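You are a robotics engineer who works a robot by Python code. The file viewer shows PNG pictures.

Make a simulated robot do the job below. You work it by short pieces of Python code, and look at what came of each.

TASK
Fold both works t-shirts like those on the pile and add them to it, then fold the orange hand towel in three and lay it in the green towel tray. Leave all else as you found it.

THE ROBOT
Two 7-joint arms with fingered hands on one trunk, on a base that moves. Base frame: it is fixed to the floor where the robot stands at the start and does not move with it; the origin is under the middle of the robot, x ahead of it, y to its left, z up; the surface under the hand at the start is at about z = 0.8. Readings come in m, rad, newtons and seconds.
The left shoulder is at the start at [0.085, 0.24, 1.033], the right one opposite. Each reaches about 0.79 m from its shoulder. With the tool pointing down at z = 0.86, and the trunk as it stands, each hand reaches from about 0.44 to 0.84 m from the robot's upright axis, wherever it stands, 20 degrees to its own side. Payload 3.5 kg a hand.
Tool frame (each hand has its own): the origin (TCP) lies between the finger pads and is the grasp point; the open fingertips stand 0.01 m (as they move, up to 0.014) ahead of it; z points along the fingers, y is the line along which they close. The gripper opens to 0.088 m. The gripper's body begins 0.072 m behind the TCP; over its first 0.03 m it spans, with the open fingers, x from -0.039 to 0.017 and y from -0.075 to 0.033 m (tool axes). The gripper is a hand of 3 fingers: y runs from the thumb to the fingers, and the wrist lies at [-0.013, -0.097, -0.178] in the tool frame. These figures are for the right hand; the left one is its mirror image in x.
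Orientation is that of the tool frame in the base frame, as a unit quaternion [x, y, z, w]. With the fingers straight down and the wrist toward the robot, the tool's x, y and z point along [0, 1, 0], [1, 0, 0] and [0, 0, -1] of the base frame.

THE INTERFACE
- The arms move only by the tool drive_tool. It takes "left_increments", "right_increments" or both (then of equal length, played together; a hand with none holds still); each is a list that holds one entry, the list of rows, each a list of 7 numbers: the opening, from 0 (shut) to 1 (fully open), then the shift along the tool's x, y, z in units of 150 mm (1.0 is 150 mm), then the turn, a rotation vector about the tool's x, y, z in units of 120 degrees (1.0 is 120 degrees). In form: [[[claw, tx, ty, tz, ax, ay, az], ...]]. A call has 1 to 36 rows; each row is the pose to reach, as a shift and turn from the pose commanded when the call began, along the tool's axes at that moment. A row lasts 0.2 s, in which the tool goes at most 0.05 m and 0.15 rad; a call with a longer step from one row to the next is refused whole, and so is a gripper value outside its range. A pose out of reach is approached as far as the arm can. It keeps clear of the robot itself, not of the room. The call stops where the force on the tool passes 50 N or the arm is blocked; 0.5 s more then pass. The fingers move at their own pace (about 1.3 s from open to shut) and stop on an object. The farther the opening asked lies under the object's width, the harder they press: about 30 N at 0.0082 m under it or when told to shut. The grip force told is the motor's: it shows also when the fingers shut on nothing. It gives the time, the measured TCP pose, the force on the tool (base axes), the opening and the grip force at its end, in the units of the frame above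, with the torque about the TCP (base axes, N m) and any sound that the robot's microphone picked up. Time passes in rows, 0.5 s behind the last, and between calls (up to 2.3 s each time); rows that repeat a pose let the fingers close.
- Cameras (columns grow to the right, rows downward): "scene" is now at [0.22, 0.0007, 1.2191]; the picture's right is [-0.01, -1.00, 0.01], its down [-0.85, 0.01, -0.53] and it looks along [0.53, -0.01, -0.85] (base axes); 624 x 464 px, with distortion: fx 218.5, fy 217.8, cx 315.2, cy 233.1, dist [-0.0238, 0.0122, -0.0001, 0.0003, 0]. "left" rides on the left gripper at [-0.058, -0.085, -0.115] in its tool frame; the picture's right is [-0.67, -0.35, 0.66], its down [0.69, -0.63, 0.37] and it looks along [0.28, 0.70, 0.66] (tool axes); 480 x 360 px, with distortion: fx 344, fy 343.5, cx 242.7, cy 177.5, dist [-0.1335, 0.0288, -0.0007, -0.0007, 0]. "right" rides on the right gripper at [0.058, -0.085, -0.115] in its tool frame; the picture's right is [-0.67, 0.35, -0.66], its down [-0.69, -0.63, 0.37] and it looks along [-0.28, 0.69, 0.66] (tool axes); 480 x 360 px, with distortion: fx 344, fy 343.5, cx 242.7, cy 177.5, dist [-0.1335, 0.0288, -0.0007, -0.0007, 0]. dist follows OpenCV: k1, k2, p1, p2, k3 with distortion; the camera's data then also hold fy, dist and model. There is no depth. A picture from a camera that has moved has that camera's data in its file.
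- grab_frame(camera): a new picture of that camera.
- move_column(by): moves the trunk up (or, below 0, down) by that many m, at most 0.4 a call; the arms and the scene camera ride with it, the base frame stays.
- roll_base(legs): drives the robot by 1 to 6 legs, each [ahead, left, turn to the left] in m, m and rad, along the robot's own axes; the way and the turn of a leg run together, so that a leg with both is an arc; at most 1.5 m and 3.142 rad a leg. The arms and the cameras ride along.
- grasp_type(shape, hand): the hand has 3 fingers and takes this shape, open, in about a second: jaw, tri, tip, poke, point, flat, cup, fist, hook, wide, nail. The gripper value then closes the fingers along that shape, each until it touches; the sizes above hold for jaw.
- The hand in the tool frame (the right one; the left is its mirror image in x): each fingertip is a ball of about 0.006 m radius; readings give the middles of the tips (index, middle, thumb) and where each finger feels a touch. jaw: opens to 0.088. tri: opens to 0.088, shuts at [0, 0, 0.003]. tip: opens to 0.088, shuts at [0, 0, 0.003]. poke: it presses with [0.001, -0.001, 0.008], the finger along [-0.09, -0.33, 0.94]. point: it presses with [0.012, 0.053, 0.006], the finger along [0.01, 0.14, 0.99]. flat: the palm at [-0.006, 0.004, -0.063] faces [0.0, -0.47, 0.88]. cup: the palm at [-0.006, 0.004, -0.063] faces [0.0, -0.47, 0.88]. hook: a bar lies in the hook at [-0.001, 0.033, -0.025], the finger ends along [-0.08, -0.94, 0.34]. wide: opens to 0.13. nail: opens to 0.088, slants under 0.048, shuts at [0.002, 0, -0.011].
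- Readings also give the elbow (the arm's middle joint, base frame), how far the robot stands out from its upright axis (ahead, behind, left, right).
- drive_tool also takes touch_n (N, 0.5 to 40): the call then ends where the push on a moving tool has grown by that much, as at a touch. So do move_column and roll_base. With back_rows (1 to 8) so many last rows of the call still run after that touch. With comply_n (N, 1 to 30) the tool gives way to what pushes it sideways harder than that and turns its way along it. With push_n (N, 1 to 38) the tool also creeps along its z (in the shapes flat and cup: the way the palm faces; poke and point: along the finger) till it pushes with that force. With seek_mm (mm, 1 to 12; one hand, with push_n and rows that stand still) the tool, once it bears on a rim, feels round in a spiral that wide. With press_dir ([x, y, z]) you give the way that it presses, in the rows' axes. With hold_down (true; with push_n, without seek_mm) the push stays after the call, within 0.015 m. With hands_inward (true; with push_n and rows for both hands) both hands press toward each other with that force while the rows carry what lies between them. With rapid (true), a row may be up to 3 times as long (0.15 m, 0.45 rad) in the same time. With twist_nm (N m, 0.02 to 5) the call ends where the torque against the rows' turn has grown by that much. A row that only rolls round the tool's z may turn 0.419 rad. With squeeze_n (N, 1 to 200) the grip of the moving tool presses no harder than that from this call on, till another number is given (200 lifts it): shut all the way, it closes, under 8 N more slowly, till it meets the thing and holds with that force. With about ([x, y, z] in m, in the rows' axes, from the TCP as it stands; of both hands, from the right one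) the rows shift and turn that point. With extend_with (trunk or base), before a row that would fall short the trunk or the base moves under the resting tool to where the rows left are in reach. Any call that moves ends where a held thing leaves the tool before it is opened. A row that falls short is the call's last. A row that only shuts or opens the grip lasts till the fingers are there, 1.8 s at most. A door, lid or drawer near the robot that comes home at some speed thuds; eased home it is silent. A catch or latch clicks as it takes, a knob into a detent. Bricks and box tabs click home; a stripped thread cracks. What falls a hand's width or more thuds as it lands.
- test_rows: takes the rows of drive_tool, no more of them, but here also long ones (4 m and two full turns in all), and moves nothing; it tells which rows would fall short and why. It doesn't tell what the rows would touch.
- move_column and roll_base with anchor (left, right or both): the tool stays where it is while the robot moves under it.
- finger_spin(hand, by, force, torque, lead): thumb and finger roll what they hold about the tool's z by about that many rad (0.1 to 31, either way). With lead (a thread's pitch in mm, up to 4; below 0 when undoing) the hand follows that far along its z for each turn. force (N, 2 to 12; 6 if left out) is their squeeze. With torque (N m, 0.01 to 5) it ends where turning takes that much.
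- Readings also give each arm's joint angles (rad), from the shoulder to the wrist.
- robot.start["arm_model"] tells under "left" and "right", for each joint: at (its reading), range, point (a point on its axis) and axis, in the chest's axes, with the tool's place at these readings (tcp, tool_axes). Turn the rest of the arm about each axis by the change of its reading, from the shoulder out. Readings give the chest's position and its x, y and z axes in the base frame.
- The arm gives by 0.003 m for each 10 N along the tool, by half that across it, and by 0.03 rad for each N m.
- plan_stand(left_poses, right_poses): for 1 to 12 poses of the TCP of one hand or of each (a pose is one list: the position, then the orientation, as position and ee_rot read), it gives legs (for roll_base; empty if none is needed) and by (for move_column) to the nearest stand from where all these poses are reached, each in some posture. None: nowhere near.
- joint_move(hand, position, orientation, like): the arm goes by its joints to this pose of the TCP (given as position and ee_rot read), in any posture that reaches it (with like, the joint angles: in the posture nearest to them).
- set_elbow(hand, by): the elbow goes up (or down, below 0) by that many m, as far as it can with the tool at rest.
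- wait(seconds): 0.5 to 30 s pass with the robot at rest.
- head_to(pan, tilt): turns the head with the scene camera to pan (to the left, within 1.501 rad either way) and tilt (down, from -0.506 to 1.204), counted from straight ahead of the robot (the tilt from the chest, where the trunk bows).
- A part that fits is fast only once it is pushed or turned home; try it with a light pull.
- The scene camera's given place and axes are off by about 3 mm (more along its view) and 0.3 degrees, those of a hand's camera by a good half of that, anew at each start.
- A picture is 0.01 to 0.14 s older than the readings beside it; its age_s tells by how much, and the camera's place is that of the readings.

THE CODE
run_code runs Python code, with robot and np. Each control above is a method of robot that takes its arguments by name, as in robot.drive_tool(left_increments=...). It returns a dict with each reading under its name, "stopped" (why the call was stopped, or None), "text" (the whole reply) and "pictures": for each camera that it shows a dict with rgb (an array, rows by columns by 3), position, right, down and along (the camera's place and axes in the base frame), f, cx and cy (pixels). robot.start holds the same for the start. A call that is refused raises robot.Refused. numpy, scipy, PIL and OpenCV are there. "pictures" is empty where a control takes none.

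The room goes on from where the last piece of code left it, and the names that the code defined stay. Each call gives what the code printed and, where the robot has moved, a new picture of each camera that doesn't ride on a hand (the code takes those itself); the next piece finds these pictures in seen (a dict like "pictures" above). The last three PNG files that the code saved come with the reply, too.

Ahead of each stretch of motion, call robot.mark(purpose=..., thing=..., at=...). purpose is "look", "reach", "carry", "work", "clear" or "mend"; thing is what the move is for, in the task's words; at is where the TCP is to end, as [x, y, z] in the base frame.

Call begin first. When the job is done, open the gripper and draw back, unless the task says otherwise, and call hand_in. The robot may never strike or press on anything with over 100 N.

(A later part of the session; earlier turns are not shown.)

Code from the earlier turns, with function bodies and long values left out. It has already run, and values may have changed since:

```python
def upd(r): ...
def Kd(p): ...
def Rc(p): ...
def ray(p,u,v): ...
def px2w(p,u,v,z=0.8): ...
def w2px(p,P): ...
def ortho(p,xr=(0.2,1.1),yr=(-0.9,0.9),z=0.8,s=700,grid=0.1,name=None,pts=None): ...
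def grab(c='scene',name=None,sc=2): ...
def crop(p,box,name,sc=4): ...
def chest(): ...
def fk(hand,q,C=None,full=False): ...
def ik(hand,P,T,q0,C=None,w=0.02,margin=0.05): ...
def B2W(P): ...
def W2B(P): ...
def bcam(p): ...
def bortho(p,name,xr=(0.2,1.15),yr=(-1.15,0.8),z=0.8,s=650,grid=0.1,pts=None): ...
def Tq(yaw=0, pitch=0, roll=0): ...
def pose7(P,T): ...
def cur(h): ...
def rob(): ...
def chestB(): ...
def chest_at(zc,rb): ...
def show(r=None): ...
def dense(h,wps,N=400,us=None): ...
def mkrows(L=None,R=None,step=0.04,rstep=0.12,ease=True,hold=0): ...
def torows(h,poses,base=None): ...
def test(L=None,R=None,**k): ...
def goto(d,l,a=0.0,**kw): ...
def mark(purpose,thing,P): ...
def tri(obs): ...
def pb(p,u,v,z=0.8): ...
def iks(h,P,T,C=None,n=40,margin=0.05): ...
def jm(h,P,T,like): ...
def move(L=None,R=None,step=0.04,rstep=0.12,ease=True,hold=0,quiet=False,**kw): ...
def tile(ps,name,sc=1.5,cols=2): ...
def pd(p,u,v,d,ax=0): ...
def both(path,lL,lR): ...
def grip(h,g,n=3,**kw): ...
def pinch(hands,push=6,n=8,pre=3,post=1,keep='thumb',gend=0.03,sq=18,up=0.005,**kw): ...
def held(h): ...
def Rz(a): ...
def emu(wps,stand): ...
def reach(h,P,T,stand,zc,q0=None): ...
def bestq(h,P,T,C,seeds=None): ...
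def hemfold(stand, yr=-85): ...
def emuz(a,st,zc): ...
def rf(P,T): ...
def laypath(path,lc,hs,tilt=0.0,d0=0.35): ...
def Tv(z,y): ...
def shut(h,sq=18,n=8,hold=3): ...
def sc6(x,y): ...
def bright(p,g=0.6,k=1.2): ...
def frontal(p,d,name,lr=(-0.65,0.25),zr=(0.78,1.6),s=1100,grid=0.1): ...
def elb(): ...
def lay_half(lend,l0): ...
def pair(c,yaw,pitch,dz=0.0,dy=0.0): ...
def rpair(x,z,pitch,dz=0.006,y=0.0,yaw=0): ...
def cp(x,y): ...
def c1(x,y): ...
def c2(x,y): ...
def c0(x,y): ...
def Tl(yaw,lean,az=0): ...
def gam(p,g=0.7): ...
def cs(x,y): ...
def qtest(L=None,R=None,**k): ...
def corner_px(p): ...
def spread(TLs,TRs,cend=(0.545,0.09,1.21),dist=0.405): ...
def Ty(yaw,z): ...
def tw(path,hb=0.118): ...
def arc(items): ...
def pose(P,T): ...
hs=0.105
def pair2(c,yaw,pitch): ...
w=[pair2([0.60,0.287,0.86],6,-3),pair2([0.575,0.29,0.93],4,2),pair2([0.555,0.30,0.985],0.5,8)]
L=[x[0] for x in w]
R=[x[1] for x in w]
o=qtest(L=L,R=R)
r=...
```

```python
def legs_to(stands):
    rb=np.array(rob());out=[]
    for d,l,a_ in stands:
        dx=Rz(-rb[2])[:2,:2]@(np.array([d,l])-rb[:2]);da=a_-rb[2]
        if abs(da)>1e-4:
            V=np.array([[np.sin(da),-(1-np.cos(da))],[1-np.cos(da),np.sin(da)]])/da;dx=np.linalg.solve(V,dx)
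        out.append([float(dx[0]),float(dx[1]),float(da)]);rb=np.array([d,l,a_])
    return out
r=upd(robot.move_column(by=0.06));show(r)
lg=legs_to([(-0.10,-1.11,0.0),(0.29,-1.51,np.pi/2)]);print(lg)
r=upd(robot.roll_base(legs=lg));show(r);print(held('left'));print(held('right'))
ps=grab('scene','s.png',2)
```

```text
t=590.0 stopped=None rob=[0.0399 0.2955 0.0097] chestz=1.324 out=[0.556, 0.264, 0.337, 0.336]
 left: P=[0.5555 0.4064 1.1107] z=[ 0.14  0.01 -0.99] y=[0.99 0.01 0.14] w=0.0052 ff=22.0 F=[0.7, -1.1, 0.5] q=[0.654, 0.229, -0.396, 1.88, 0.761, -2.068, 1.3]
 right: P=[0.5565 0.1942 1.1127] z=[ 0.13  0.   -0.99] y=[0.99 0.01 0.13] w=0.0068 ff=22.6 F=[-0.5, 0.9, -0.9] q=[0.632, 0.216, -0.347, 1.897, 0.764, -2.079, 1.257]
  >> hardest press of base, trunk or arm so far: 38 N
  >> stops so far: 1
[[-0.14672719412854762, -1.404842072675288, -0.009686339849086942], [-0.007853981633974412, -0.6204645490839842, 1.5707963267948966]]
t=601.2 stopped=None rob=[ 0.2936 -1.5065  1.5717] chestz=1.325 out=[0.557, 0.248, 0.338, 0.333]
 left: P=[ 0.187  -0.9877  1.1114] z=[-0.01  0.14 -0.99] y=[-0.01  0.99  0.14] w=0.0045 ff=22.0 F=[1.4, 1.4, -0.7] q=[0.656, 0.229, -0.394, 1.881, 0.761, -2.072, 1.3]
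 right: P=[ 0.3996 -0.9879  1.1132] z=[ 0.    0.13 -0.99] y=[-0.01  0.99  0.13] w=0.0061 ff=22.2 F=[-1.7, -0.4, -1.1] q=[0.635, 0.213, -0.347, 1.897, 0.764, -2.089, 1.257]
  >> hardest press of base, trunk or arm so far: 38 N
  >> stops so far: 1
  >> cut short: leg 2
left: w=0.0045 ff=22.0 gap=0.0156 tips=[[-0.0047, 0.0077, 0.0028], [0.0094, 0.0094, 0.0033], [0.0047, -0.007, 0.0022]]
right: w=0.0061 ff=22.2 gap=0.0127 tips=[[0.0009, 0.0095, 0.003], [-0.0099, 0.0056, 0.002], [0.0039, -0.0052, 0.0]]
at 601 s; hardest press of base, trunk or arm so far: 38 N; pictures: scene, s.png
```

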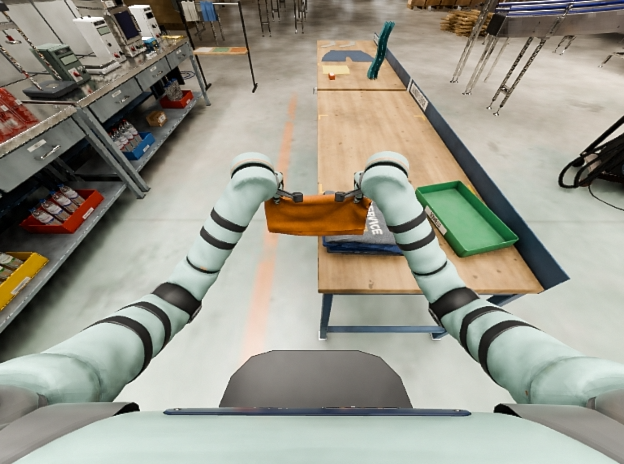

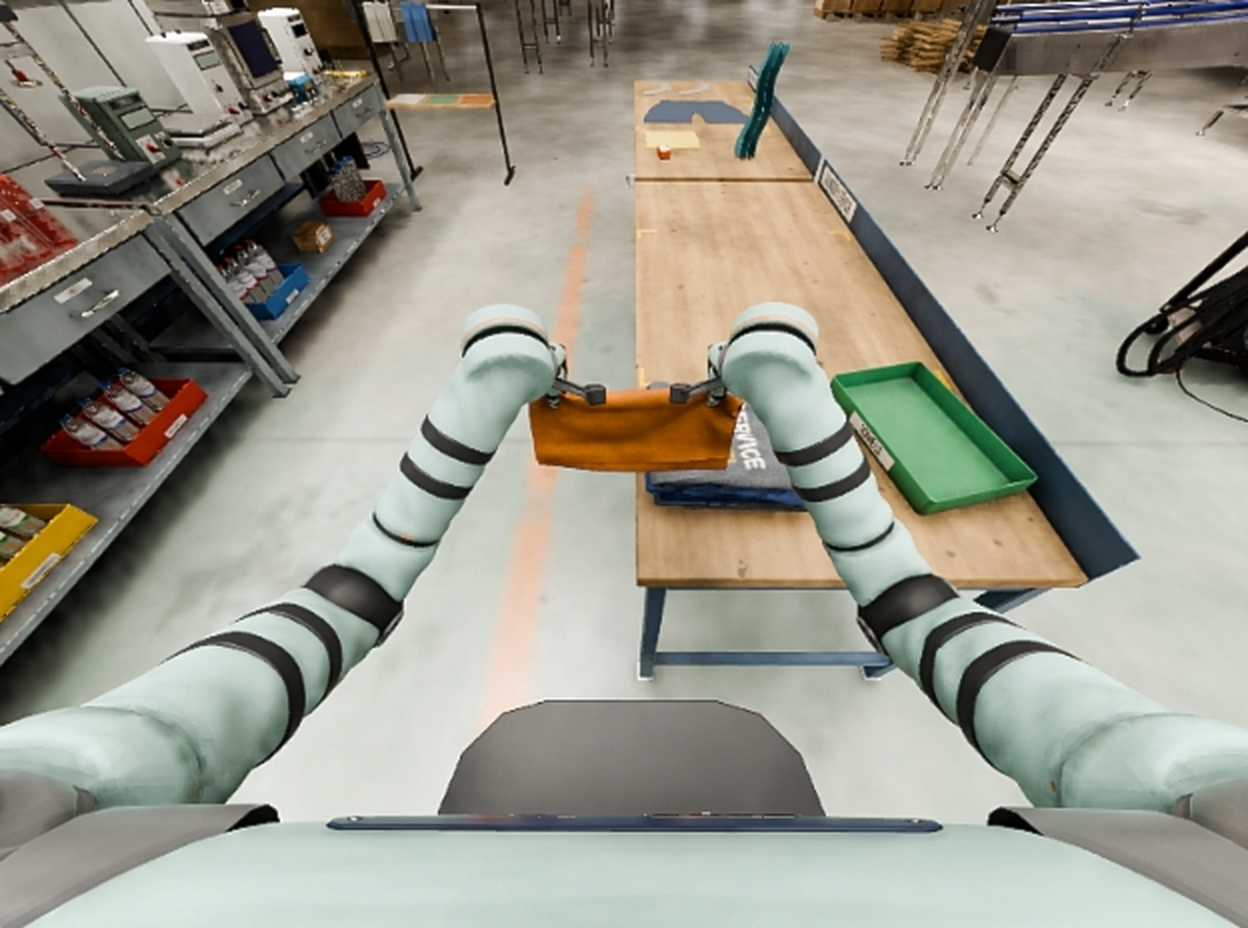

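```python
hd=np.radians(193.4)
lg=legs_to([(1.11,-1.51,np.pi/2),(1.50,-1.02,hd),(1.43,-0.654,hd)]);print(lg)
mark('carry','orange hand towel',[0.905,-0.885,0.835])
r=upd(robot.roll_base(legs=lg));show(r);print(held('left'));print(held('right'))
ps=grab('scene','s.png',2)
bortho(ps,'o.png',xr=(0.65,1.2),yr=(-1.1,-0.45),s=1400,grid=0.05,z=0.853)
```

```text
[[-0.0038993976419568186, -0.8164227453237783, -0.0008900130541902307], [-0.002726241599262032, -0.7200666129533116, 1.8046704465621368], [-0.016725421204203766, -0.3722583246692302, 0.0]]
t=612.4 stopped=None rob=[ 1.4353 -0.6454 -2.9053] chestz=1.324 out=[0.556, 0.254, 0.34, 0.331]
 left: P=[ 0.9561 -0.8674  1.1108] z=[-0.14 -0.04 -0.99] y=[-0.96 -0.23  0.14] w=0.0018 ff=21.9 F=[-0.9, 1.6, -1.1] q=[0.656, 0.229, -0.394, 1.881, 0.761, -2.072, 1.3]
 right: P=[ 0.9089 -0.662   1.1132] z=[-0.13 -0.02 -0.99] y=[-0.96 -0.23  0.13] w=0.0017 ff=22.1 F=[1.0, -2.0, -1.0] q=[0.637, 0.213, -0.347, 1.895, 0.764, -2.089, 1.257]
  >> hardest press of base, trunk or arm so far: 38 N
  >> stops so far: 1
  >> cut short: leg 2
left: w=0.0018 ff=21.9 gap=0.0142 tips=[[-0.0061, 0.0033, 0.0021], [0.0096, 0.0093, 0.0041], [0.0088, -0.0079, 0.0015]]
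right: w=0.0017 ff=22.1 gap=0.0080 tips=[[0.004, 0.0094, 0.0044], [-0.0083, 0.0017, 0.0025], [0.0095, -0.0024, 0.0014]]
at 613 s; hardest press of base, trunk or arm so far: 38 N; pictures: scene, s.png, o.png
```

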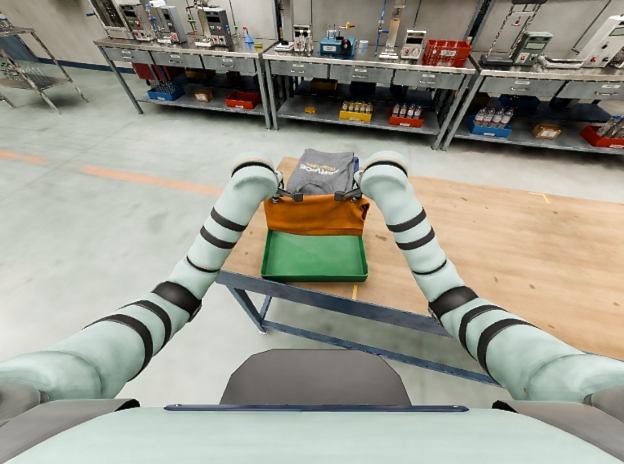

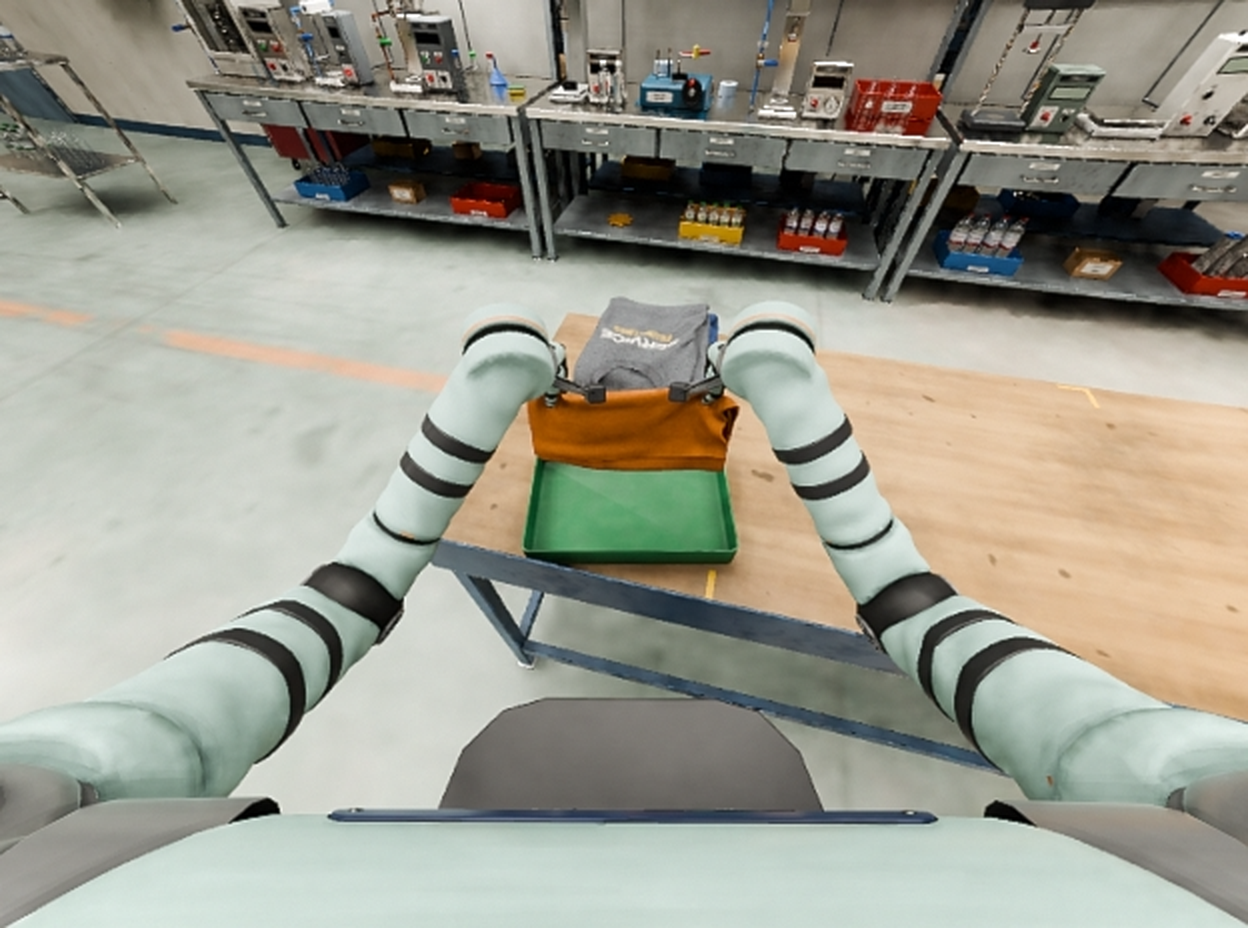

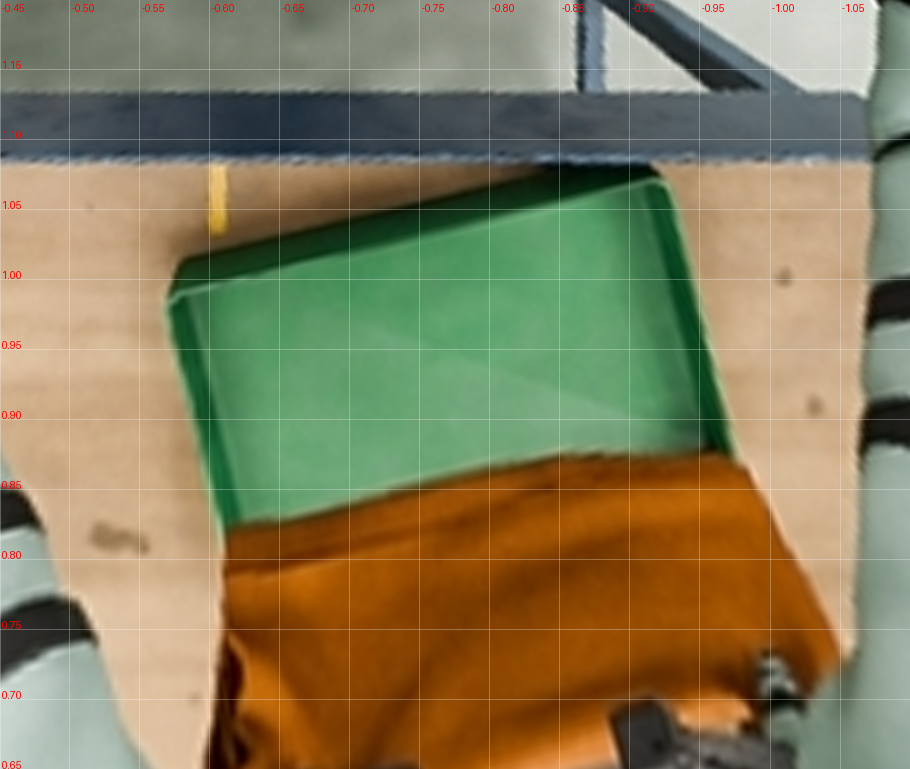

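```python
pl0=grab('left');pr0=grab('right')
Pc=np.array([0.9185,-0.775,0]);YA=193.5;tf=Rz(np.radians(YA))[:,0];tl=Rz(np.radians(YA))[:,1]
def tray(path,hb=0.104):
    return dict(L=[(Pc+s*tf+hb*tl+[0,0,z],Tq(YA,p))+tuple(g) for s,z,p,*g in path],R=[(Pc+s*tf-hb*tl+[0,0,z],Tq(YA,p))+tuple(g) for s,z,p,*g in path])
r=upd(robot.move_column(by=-0.09));show(r);print(elb())
a=tray([(-0.045,0.975,6),(-0.05,0.938,5),(-0.002,0.882,3),(0.042,0.836,0)])
o=qtest(**a);print(o)
if o[0] and not r['stopped']:
    r=move(**a,step=0.02);print(elb());print(held('left'));print(held('right'))
ps=grab('scene','s.png',2);pl=grab('left');pr=grab('right');tile([pl0,pr0],'t0.png',sc=1.2);tile([pl,pr],'t.png',sc=1.5)
```

```text
t=614.4 stopped=None rob=[ 1.4351 -0.6457 -2.9053] chestz=1.232 out=[0.555, 0.254, 0.332, 0.335]
 left: P=[ 0.9573 -0.8647  1.0217] z=[-0.14 -0.04 -0.99] y=[-0.96 -0.23  0.14] w=0.0017 ff=22.1 F=[-0.7, 1.0, -1.2] q=[0.672, 0.211, -0.37, 1.953, 0.773, -2.15, 1.321]
 right: P=[ 0.9081 -0.6596  1.024 ] z=[-0.13 -0.03 -0.99] y=[-0.96 -0.23  0.13] w=0.0017 ff=22.1 F=[1.1, -1.2, -0.9] q=[0.661, 0.222, -0.342, 1.967, 0.799, -2.164, 1.306]
  >> hardest press of base, trunk or arm so far: 38 N
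  >> stops so far: 1
[[1.267, -0.965, 1.003], [1.147, -0.438, 1.005]]
(True, 'every row is in reach')
t=618.5 stopped=None rob=[ 1.4353 -0.6456 -2.9053] chestz=1.232 out=[0.617, 0.254, 0.358, 0.354]
 left: P=[ 0.8997 -0.8865  0.835 ] z=[ 0. -0. -1.] y=[-0.97 -0.23  0.  ] w=0.0012 ff=21.9 F=[0.2, 1.0, 0.1] q=[0.691, 0.279, -0.578, 1.307, 0.553, -1.381, 1.11]
 right: P=[ 0.8526 -0.6829  0.8346] z=[-0.  0. -1.] y=[-0.97 -0.23  0.  ] w=0.0017 ff=22.5 F=[0.2, -1.1, -0.2] q=[0.696, 0.269, -0.59, 1.299, 0.548, -1.379, 1.122]
  >> left joints allow a turn about the tool's z of: [1.571, -1.222]
  >> right joints allow a turn about the tool's z of: [1.222, -1.571]
  >> hardest press of base, trunk or arm so far: 38 N
  >> stops so far: 1
[[1.268, -0.978, 1.011], [1.135, -0.431, 1.01]]
left: w=0.0012 ff=21.9 gap=0.0140 tips=[[-0.0054, 0.0033, 0.0022], [0.008, 0.009, 0.0045], [0.0088, -0.0079, 0.0015]]
right: w=0.0017 ff=22.5 gap=0.0080 tips=[[0.004, 0.0094, 0.0044], [-0.0083, 0.0017, 0.0025], [0.0095, -0.0024, 0.0014]]
at 619 s; hardest press of base, trunk or arm so far: 38 N; pictures: scene, s.png, t0.png, t.png
```

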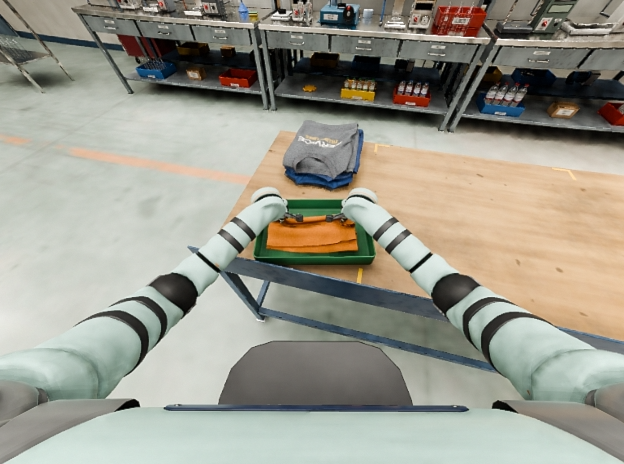

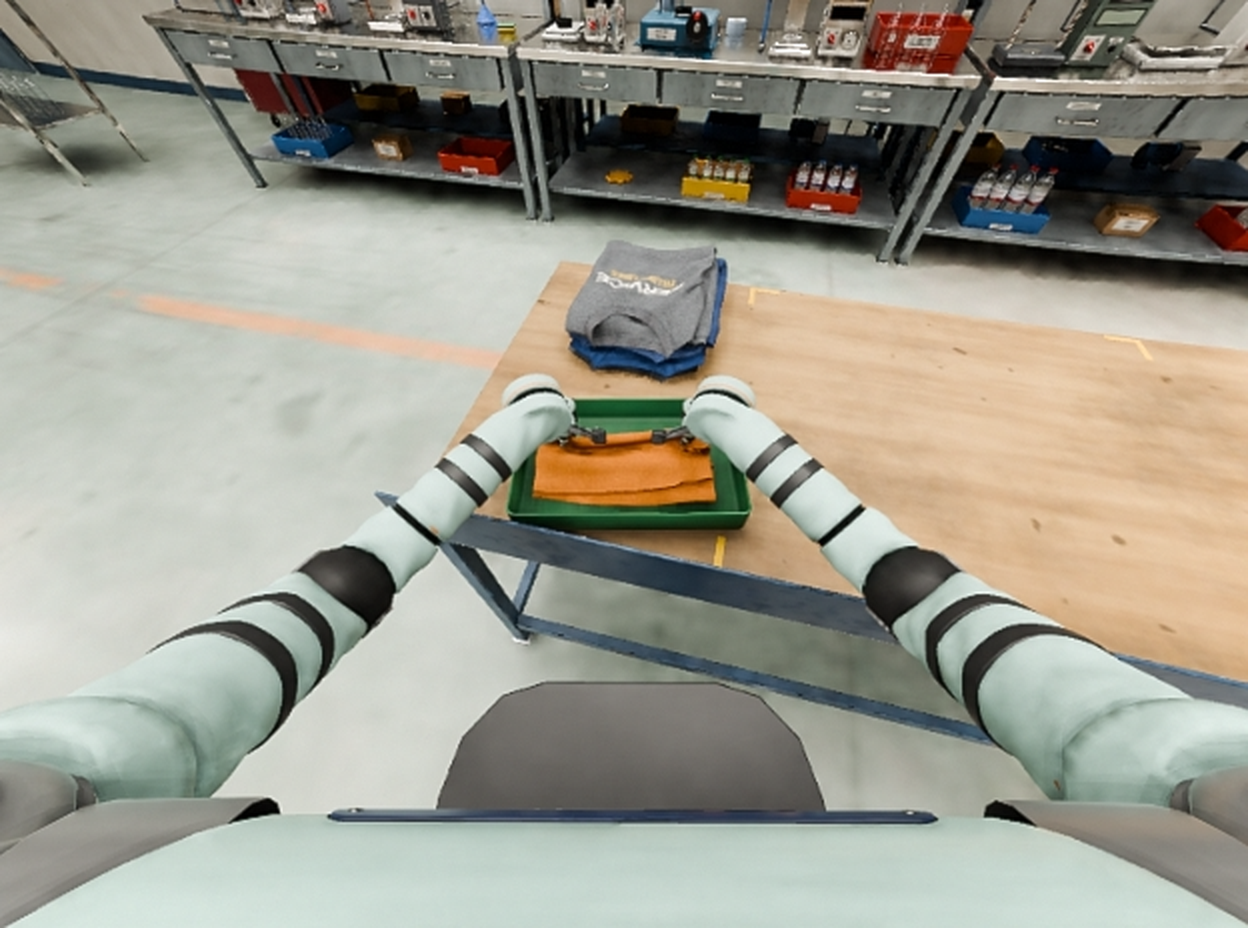

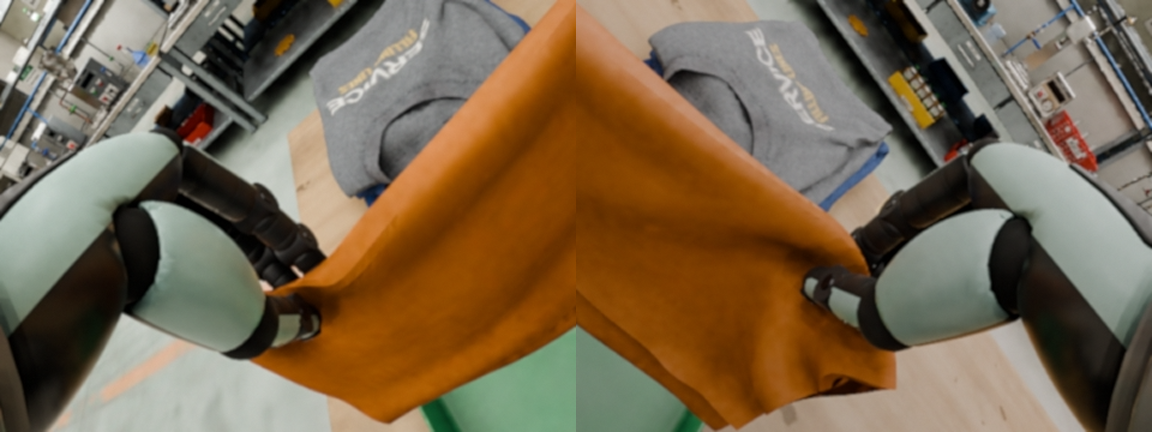

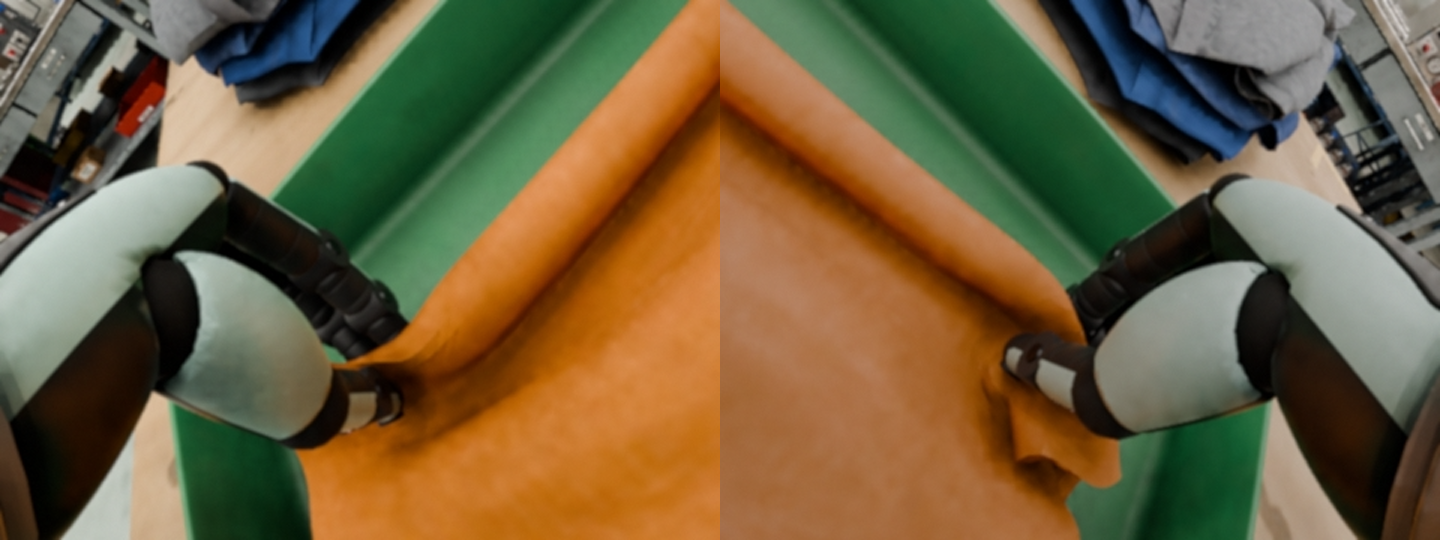

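```python
a=tray([(0.046,0.834,0,0.36),(0.064,0.834,3,0.34),(0.07,0.85,5,0.34),(0.068,0.92,5,0.36)])
o=qtest(**a);print(o)
if o[0]:
    mark('clear','orange hand towel',a['L'][-1][0])
    grip(['left','right'],0.36,n=4)
    pl1=grab('left');pr1=grab('right')
    r=move(**a,step=0.015);print(elb())
    ps=grab('scene','s.png',2);pl=grab('left');pr=grab('right');tile([pl1,pr1],'t0.png',sc=1.2);tile([pl,pr],'t.png',sc=1.5)
```

```text
(True, 'every row is in reach')
t=621.4 stopped=stopped in row 4 (left hand): the held thing left the tool; the commanded pose is now the measured one rob=[ 1.4353 -0.6456 -2.9053] chestz=1.232 out=[0.646, 0.254, 0.355, 0.35]
 left: P=[ 0.8823 -0.8914  0.8369] z=[-0.05 -0.01 -1.  ] y=[-0.97 -0.23  0.05] w=0.0293 ff=0.0 F=[0.5, -0.6, -0.4] q=[0.724, 0.274, -0.585, 1.234, 0.504, -1.281, 1.087]
 right: P=[ 0.8333 -0.6882  0.8367] z=[-0.05 -0.01 -1.  ] y=[-0.97 -0.24  0.05] w=0.0301 ff=0.0 F=[0.3, 0.3, 0.6] q=[0.733, 0.264, -0.599, 1.227, 0.503, -1.285, 1.096]
  >> left joints allow a turn about the tool's z of: [1.396, -1.222]
  >> right joints allow a turn about the tool's z of: [1.222, -1.396]
  >> hardest press of base, trunk or arm so far: 38 N
  >> stops so far: 1
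  >> stopped in row 4 (left hand): the held thing left the tool; the commanded pose is now the measured one
[[1.262, -0.975, 1.019], [1.131, -0.438, 1.017]]
at 621 s; hardest press of base, trunk or arm so far: 38 N; pictures: scene, s.png, t0.png, t.png
```

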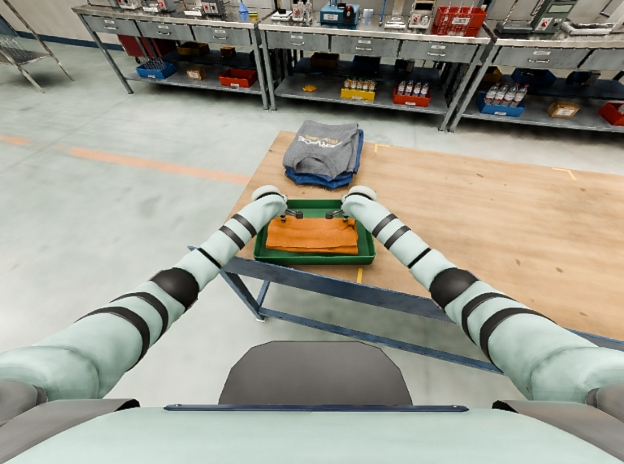

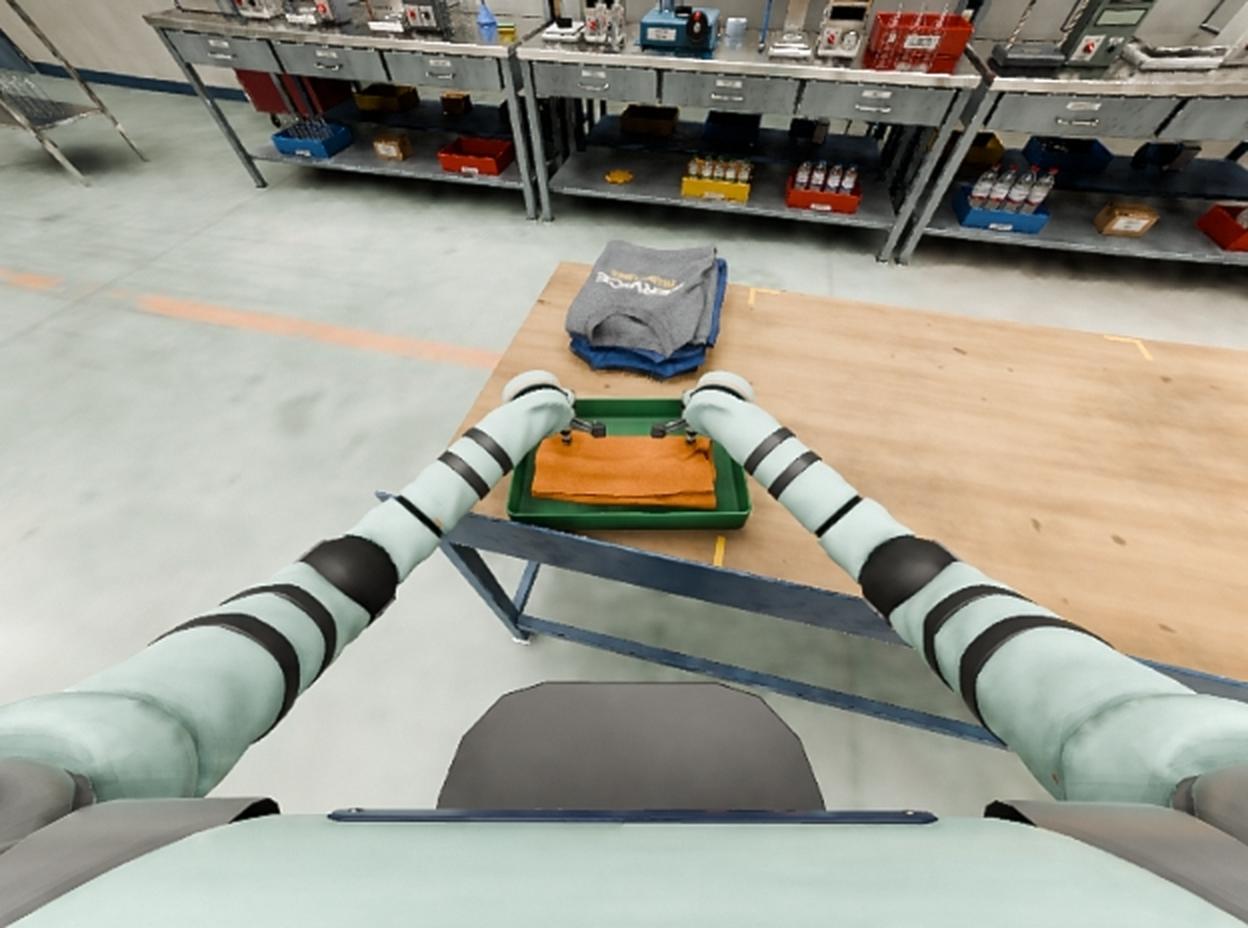

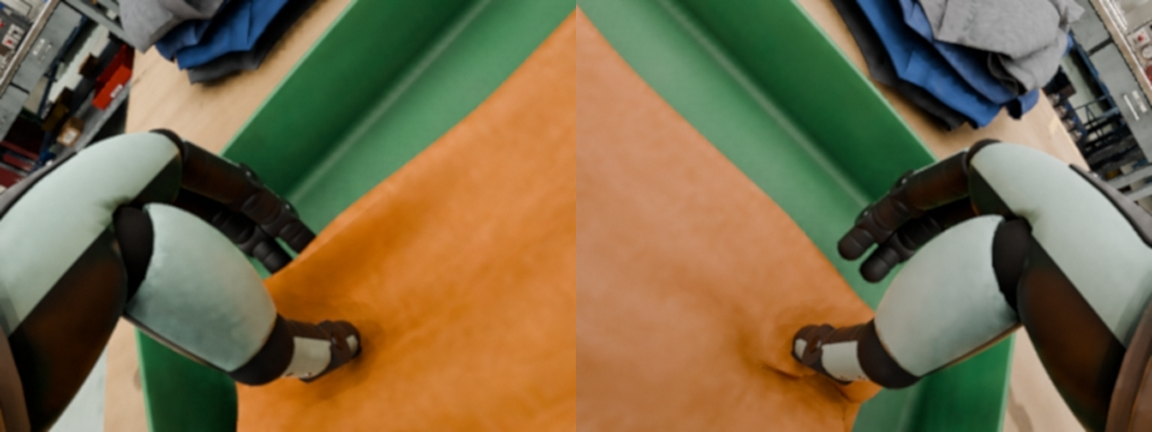

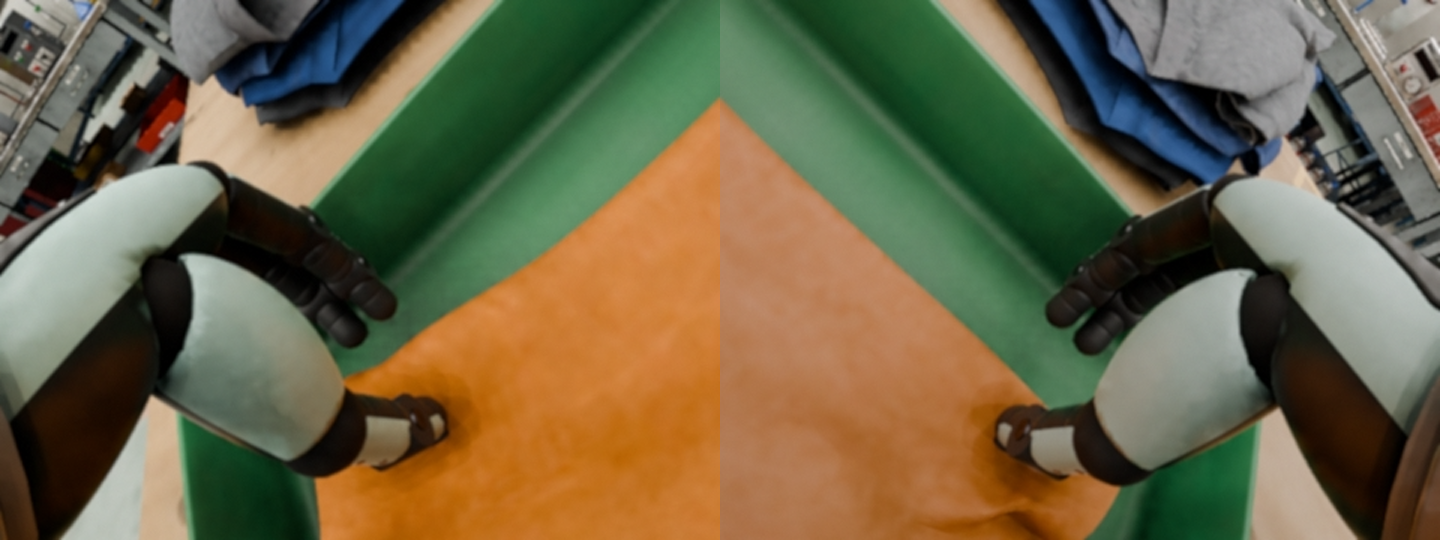

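```python
L=[(Pc+0.062*tf+0.104*tl+[0,0,0.89],Tq(YA,4),0.45),(Pc+0.02*tf+0.15*tl+[0,0,0.98],Tq(YA,10),0.7),(Pc-0.05*tf+0.24*tl+[0,0,1.04],Tq(YA,15),0.9)]
R=[(Pc+0.062*tf-0.104*tl+[0,0,0.89],Tq(YA,4),0.45),(Pc+0.02*tf-0.15*tl+[0,0,0.98],Tq(YA,10),0.7),(Pc-0.05*tf-0.24*tl+[0,0,1.04],Tq(YA,15),0.9)]
o=qtest(L=L,R=R);print(o)
if o[0]:
    mark('clear','orange hand towel',L[-1][0])
    r=move(L=L[:2],R=R[:2],step=0.03);print(elb())
    ps=grab('scene','s.png',2);pl=grab('left');pr=grab('right');tile([pl,pr],'t.png',sc=1.5)
    bortho(ps,'o.png',xr=(0.72,1.12),yr=(-1.03,-0.52),s=2000,grid=0.05,z=0.818)
```

```text
(True, 'every row is in reach')
t=623.4 stopped=None rob=[ 1.4353 -0.6456 -2.9053] chestz=1.234 out=[0.606, 0.254, 0.397, 0.39]
 left: P=[ 0.9352 -0.9246  0.9796] z=[-0.16 -0.04 -0.99] y=[-0.96 -0.23  0.17] w=0.0622 ff=0.0 F=[0.2, 0.9, 0.2] q=[0.618, 0.407, -0.384, 1.838, 0.716, -1.766, 1.166]
 right: P=[ 0.8656 -0.634   0.9803] z=[-0.17 -0.04 -0.99] y=[-0.96 -0.23  0.17] w=0.0612 ff=0.0 F=[-0.4, -0.2, -0.3] q=[0.627, 0.386, -0.398, 1.836, 0.698, -1.78, 1.183]
  >> left joints allow a turn about the tool's z of: [5.061, -1.396]
  >> right joints allow a turn about the tool's z of: [1.222, -5.061]
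  >> hardest press of base, trunk or arm so far: 38 N
  >> stops so far: 1
[[1.294, -1.018, 1.011], [1.141, -0.388, 1.009]]
at 623 s; hardest press of base, trunk or arm so far: 38 N; pictures: scene, s.png, t.png, o.png
```

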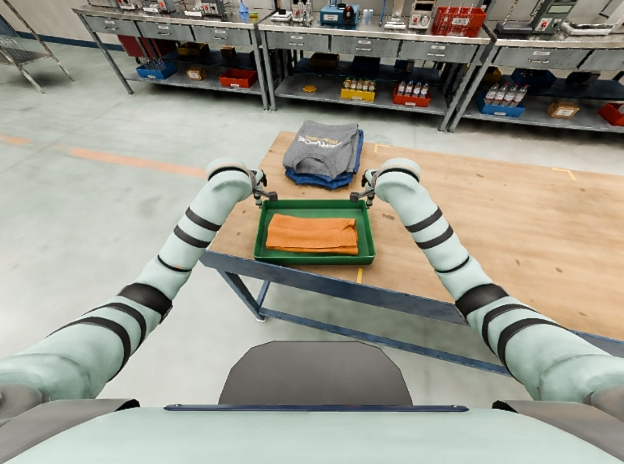

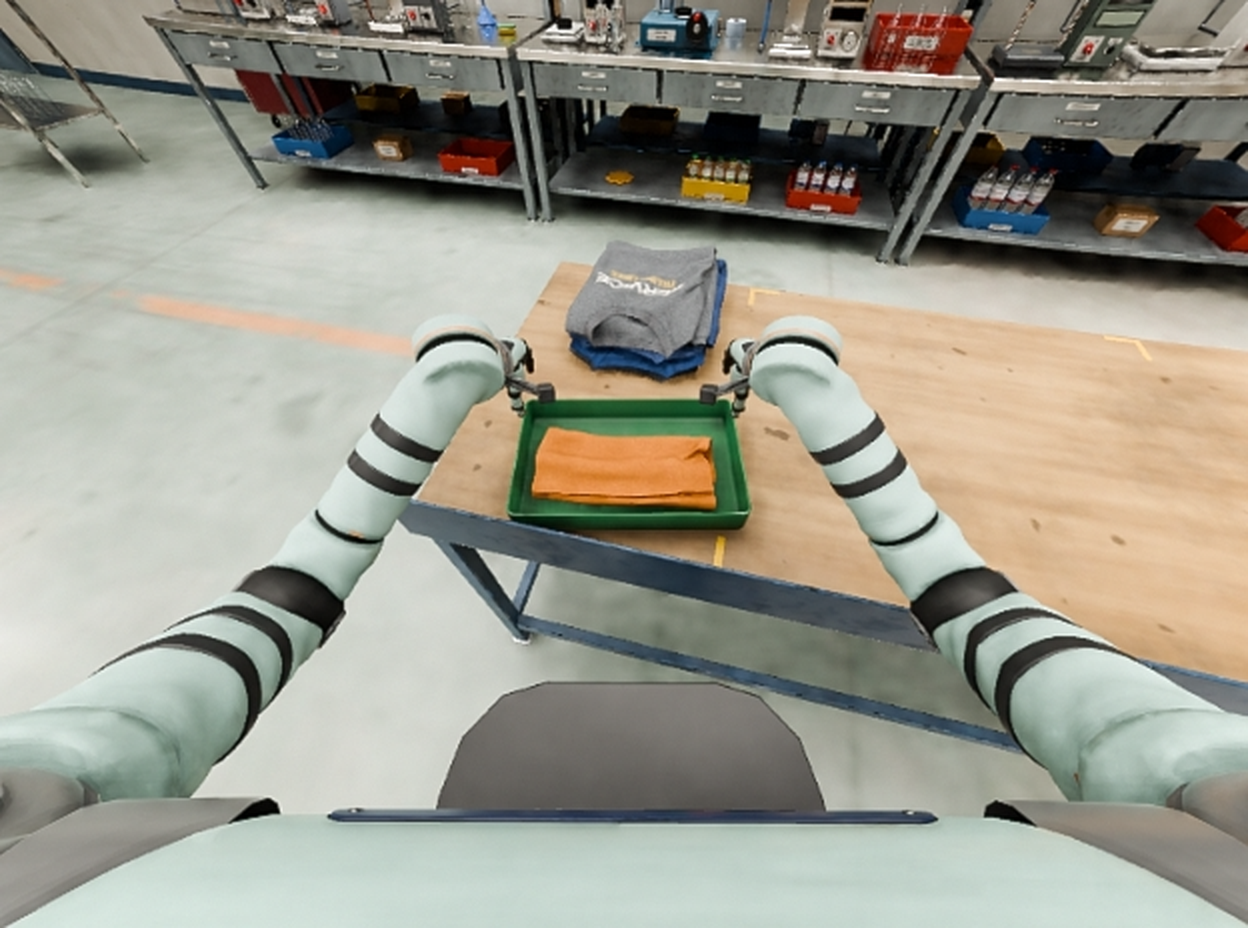

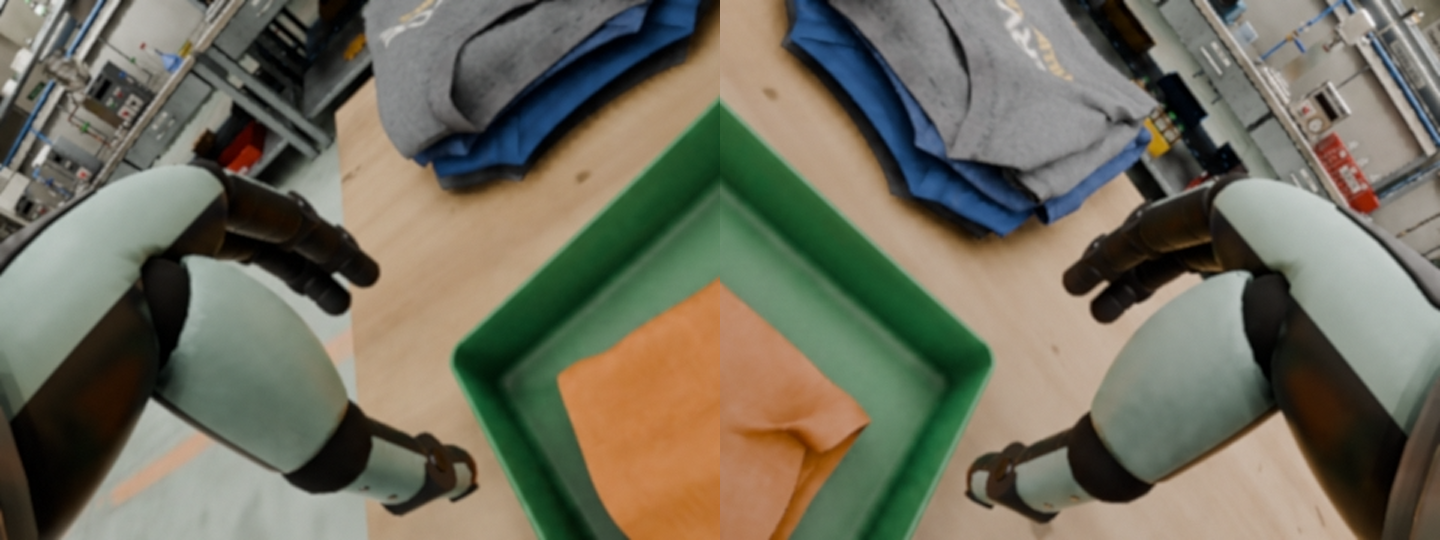

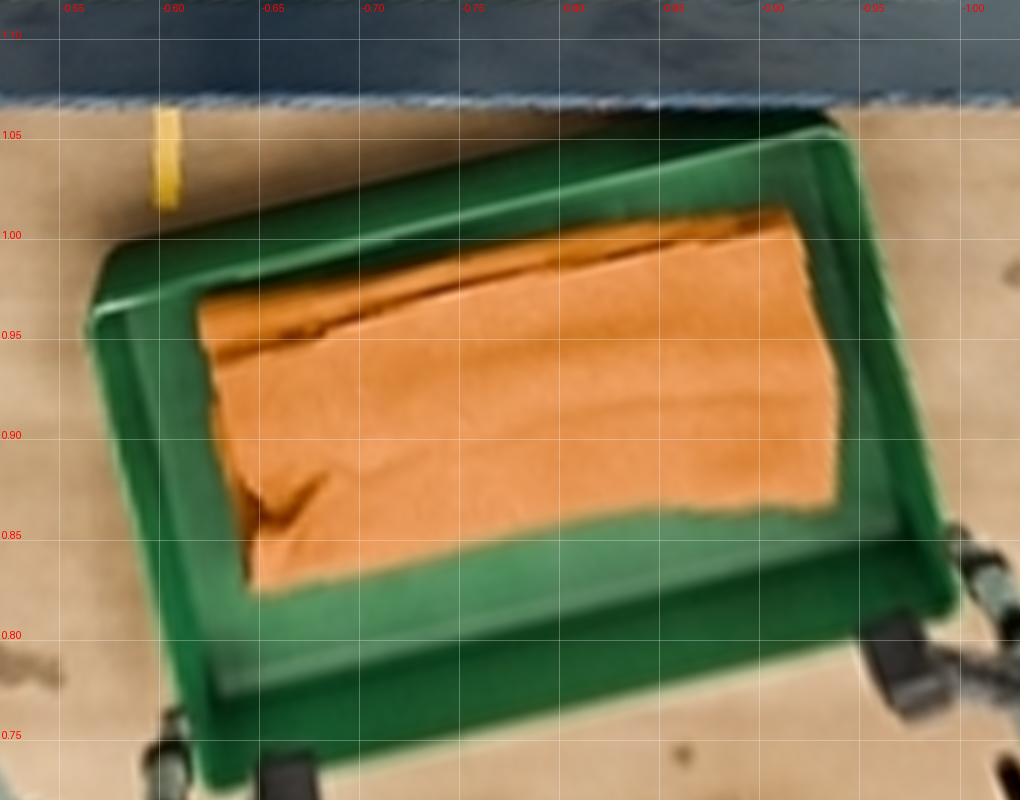

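```python
import inspect
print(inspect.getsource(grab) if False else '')
from PIL import Image
for c in ['scene','left','right']:
    r=robot.grab_frame(camera=c)
    p=r['pictures'][c]
    im=Image.fromarray(p['rgb'])
    im=im.resize((im.width*2,im.height*2),Image.LANCZOS)
    im.save(f'chk_{c}.png')
print(L,R)
```

```text
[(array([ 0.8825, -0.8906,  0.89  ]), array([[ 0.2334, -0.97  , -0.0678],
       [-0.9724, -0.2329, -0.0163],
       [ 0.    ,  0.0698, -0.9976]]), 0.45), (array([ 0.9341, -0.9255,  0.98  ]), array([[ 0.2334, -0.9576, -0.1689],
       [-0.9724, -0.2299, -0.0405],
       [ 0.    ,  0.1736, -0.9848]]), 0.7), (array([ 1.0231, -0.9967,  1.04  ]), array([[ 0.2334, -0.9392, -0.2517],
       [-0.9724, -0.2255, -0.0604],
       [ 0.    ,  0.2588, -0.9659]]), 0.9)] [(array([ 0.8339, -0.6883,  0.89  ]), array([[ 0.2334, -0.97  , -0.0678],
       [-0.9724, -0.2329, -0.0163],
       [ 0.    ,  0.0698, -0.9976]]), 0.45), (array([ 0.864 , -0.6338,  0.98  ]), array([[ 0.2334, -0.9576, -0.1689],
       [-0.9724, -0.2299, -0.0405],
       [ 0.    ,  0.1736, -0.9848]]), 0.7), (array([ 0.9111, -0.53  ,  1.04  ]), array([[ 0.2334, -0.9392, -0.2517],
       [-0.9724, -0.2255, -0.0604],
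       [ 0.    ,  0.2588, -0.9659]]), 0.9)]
at 623 s; hardest press of base, trunk or arm so far: 38 N; pictures: chk_scene.png, chk_left.png, chk_right.png
```

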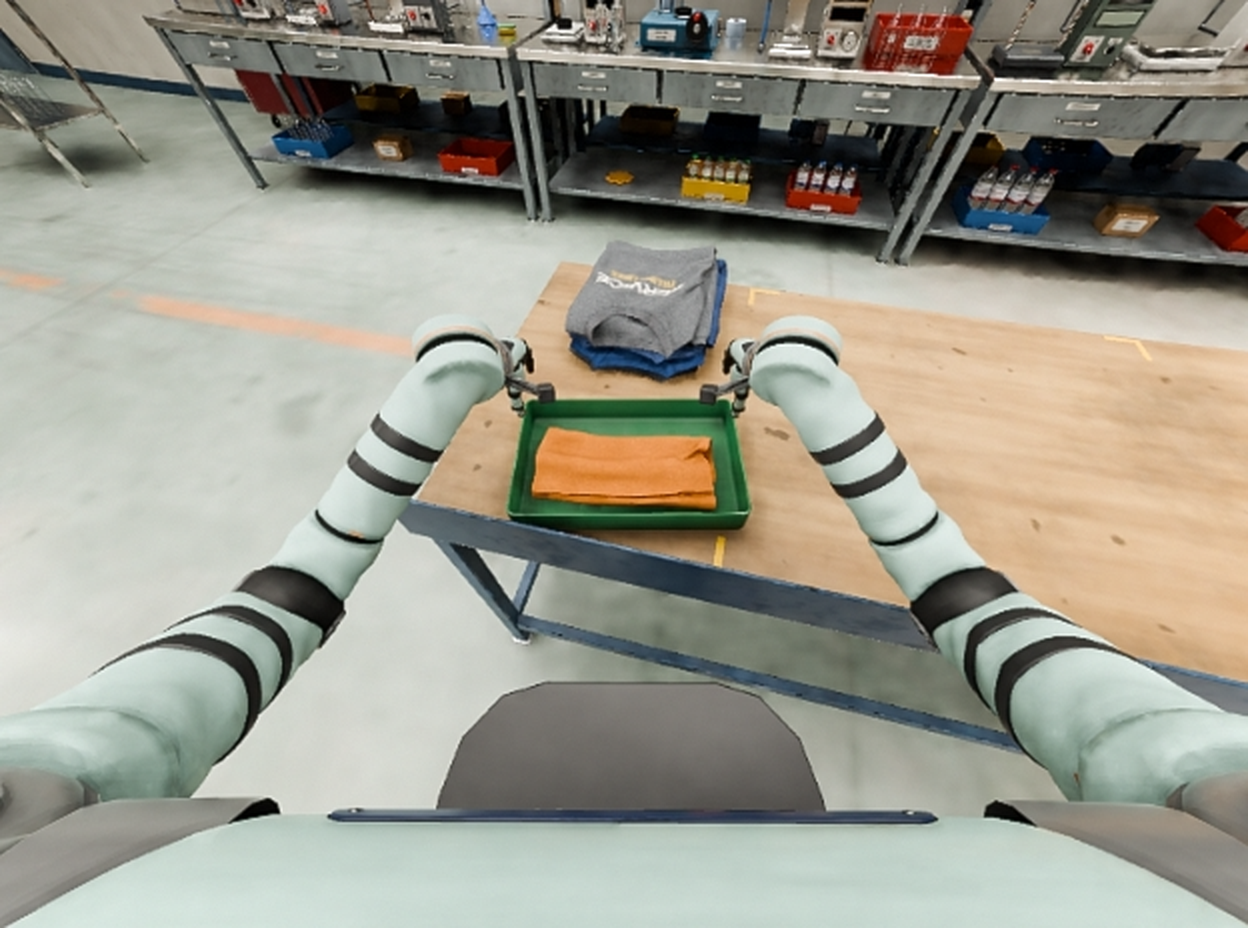

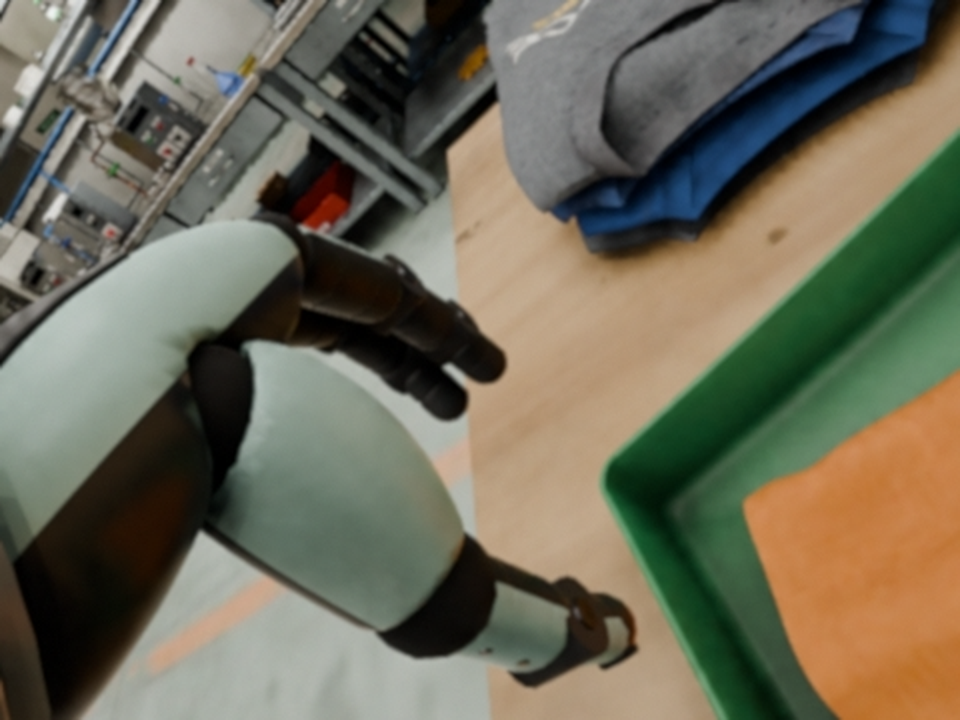

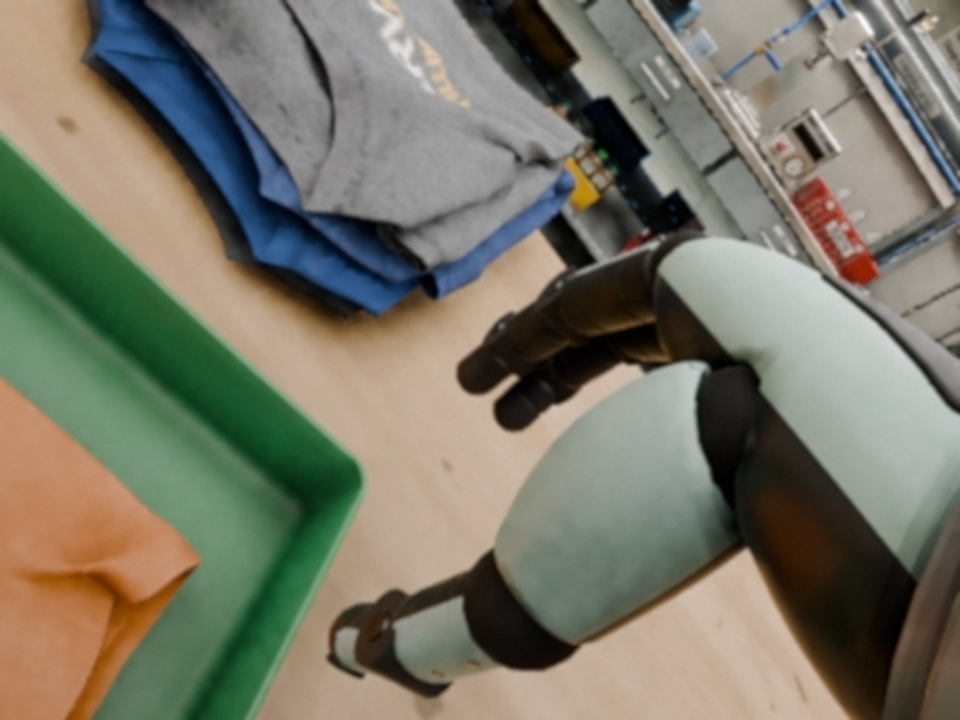

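```python
acc=[]
for i in range(8):
    r=robot.grab_frame(camera='scene'); acc.append(r['pictures']['scene']['rgb'].astype(float))
a=np.mean(acc,0).clip(0,255).astype(np.uint8)
im=Image.fromarray(a[105:275,240:390]).resize((150*7,170*7),Image.BICUBIC); im.save('chk_zoom.png')
```

```text
at 623 s; hardest press of base, trunk or arm so far: 38 N; pictures: chk_zoom.png
```

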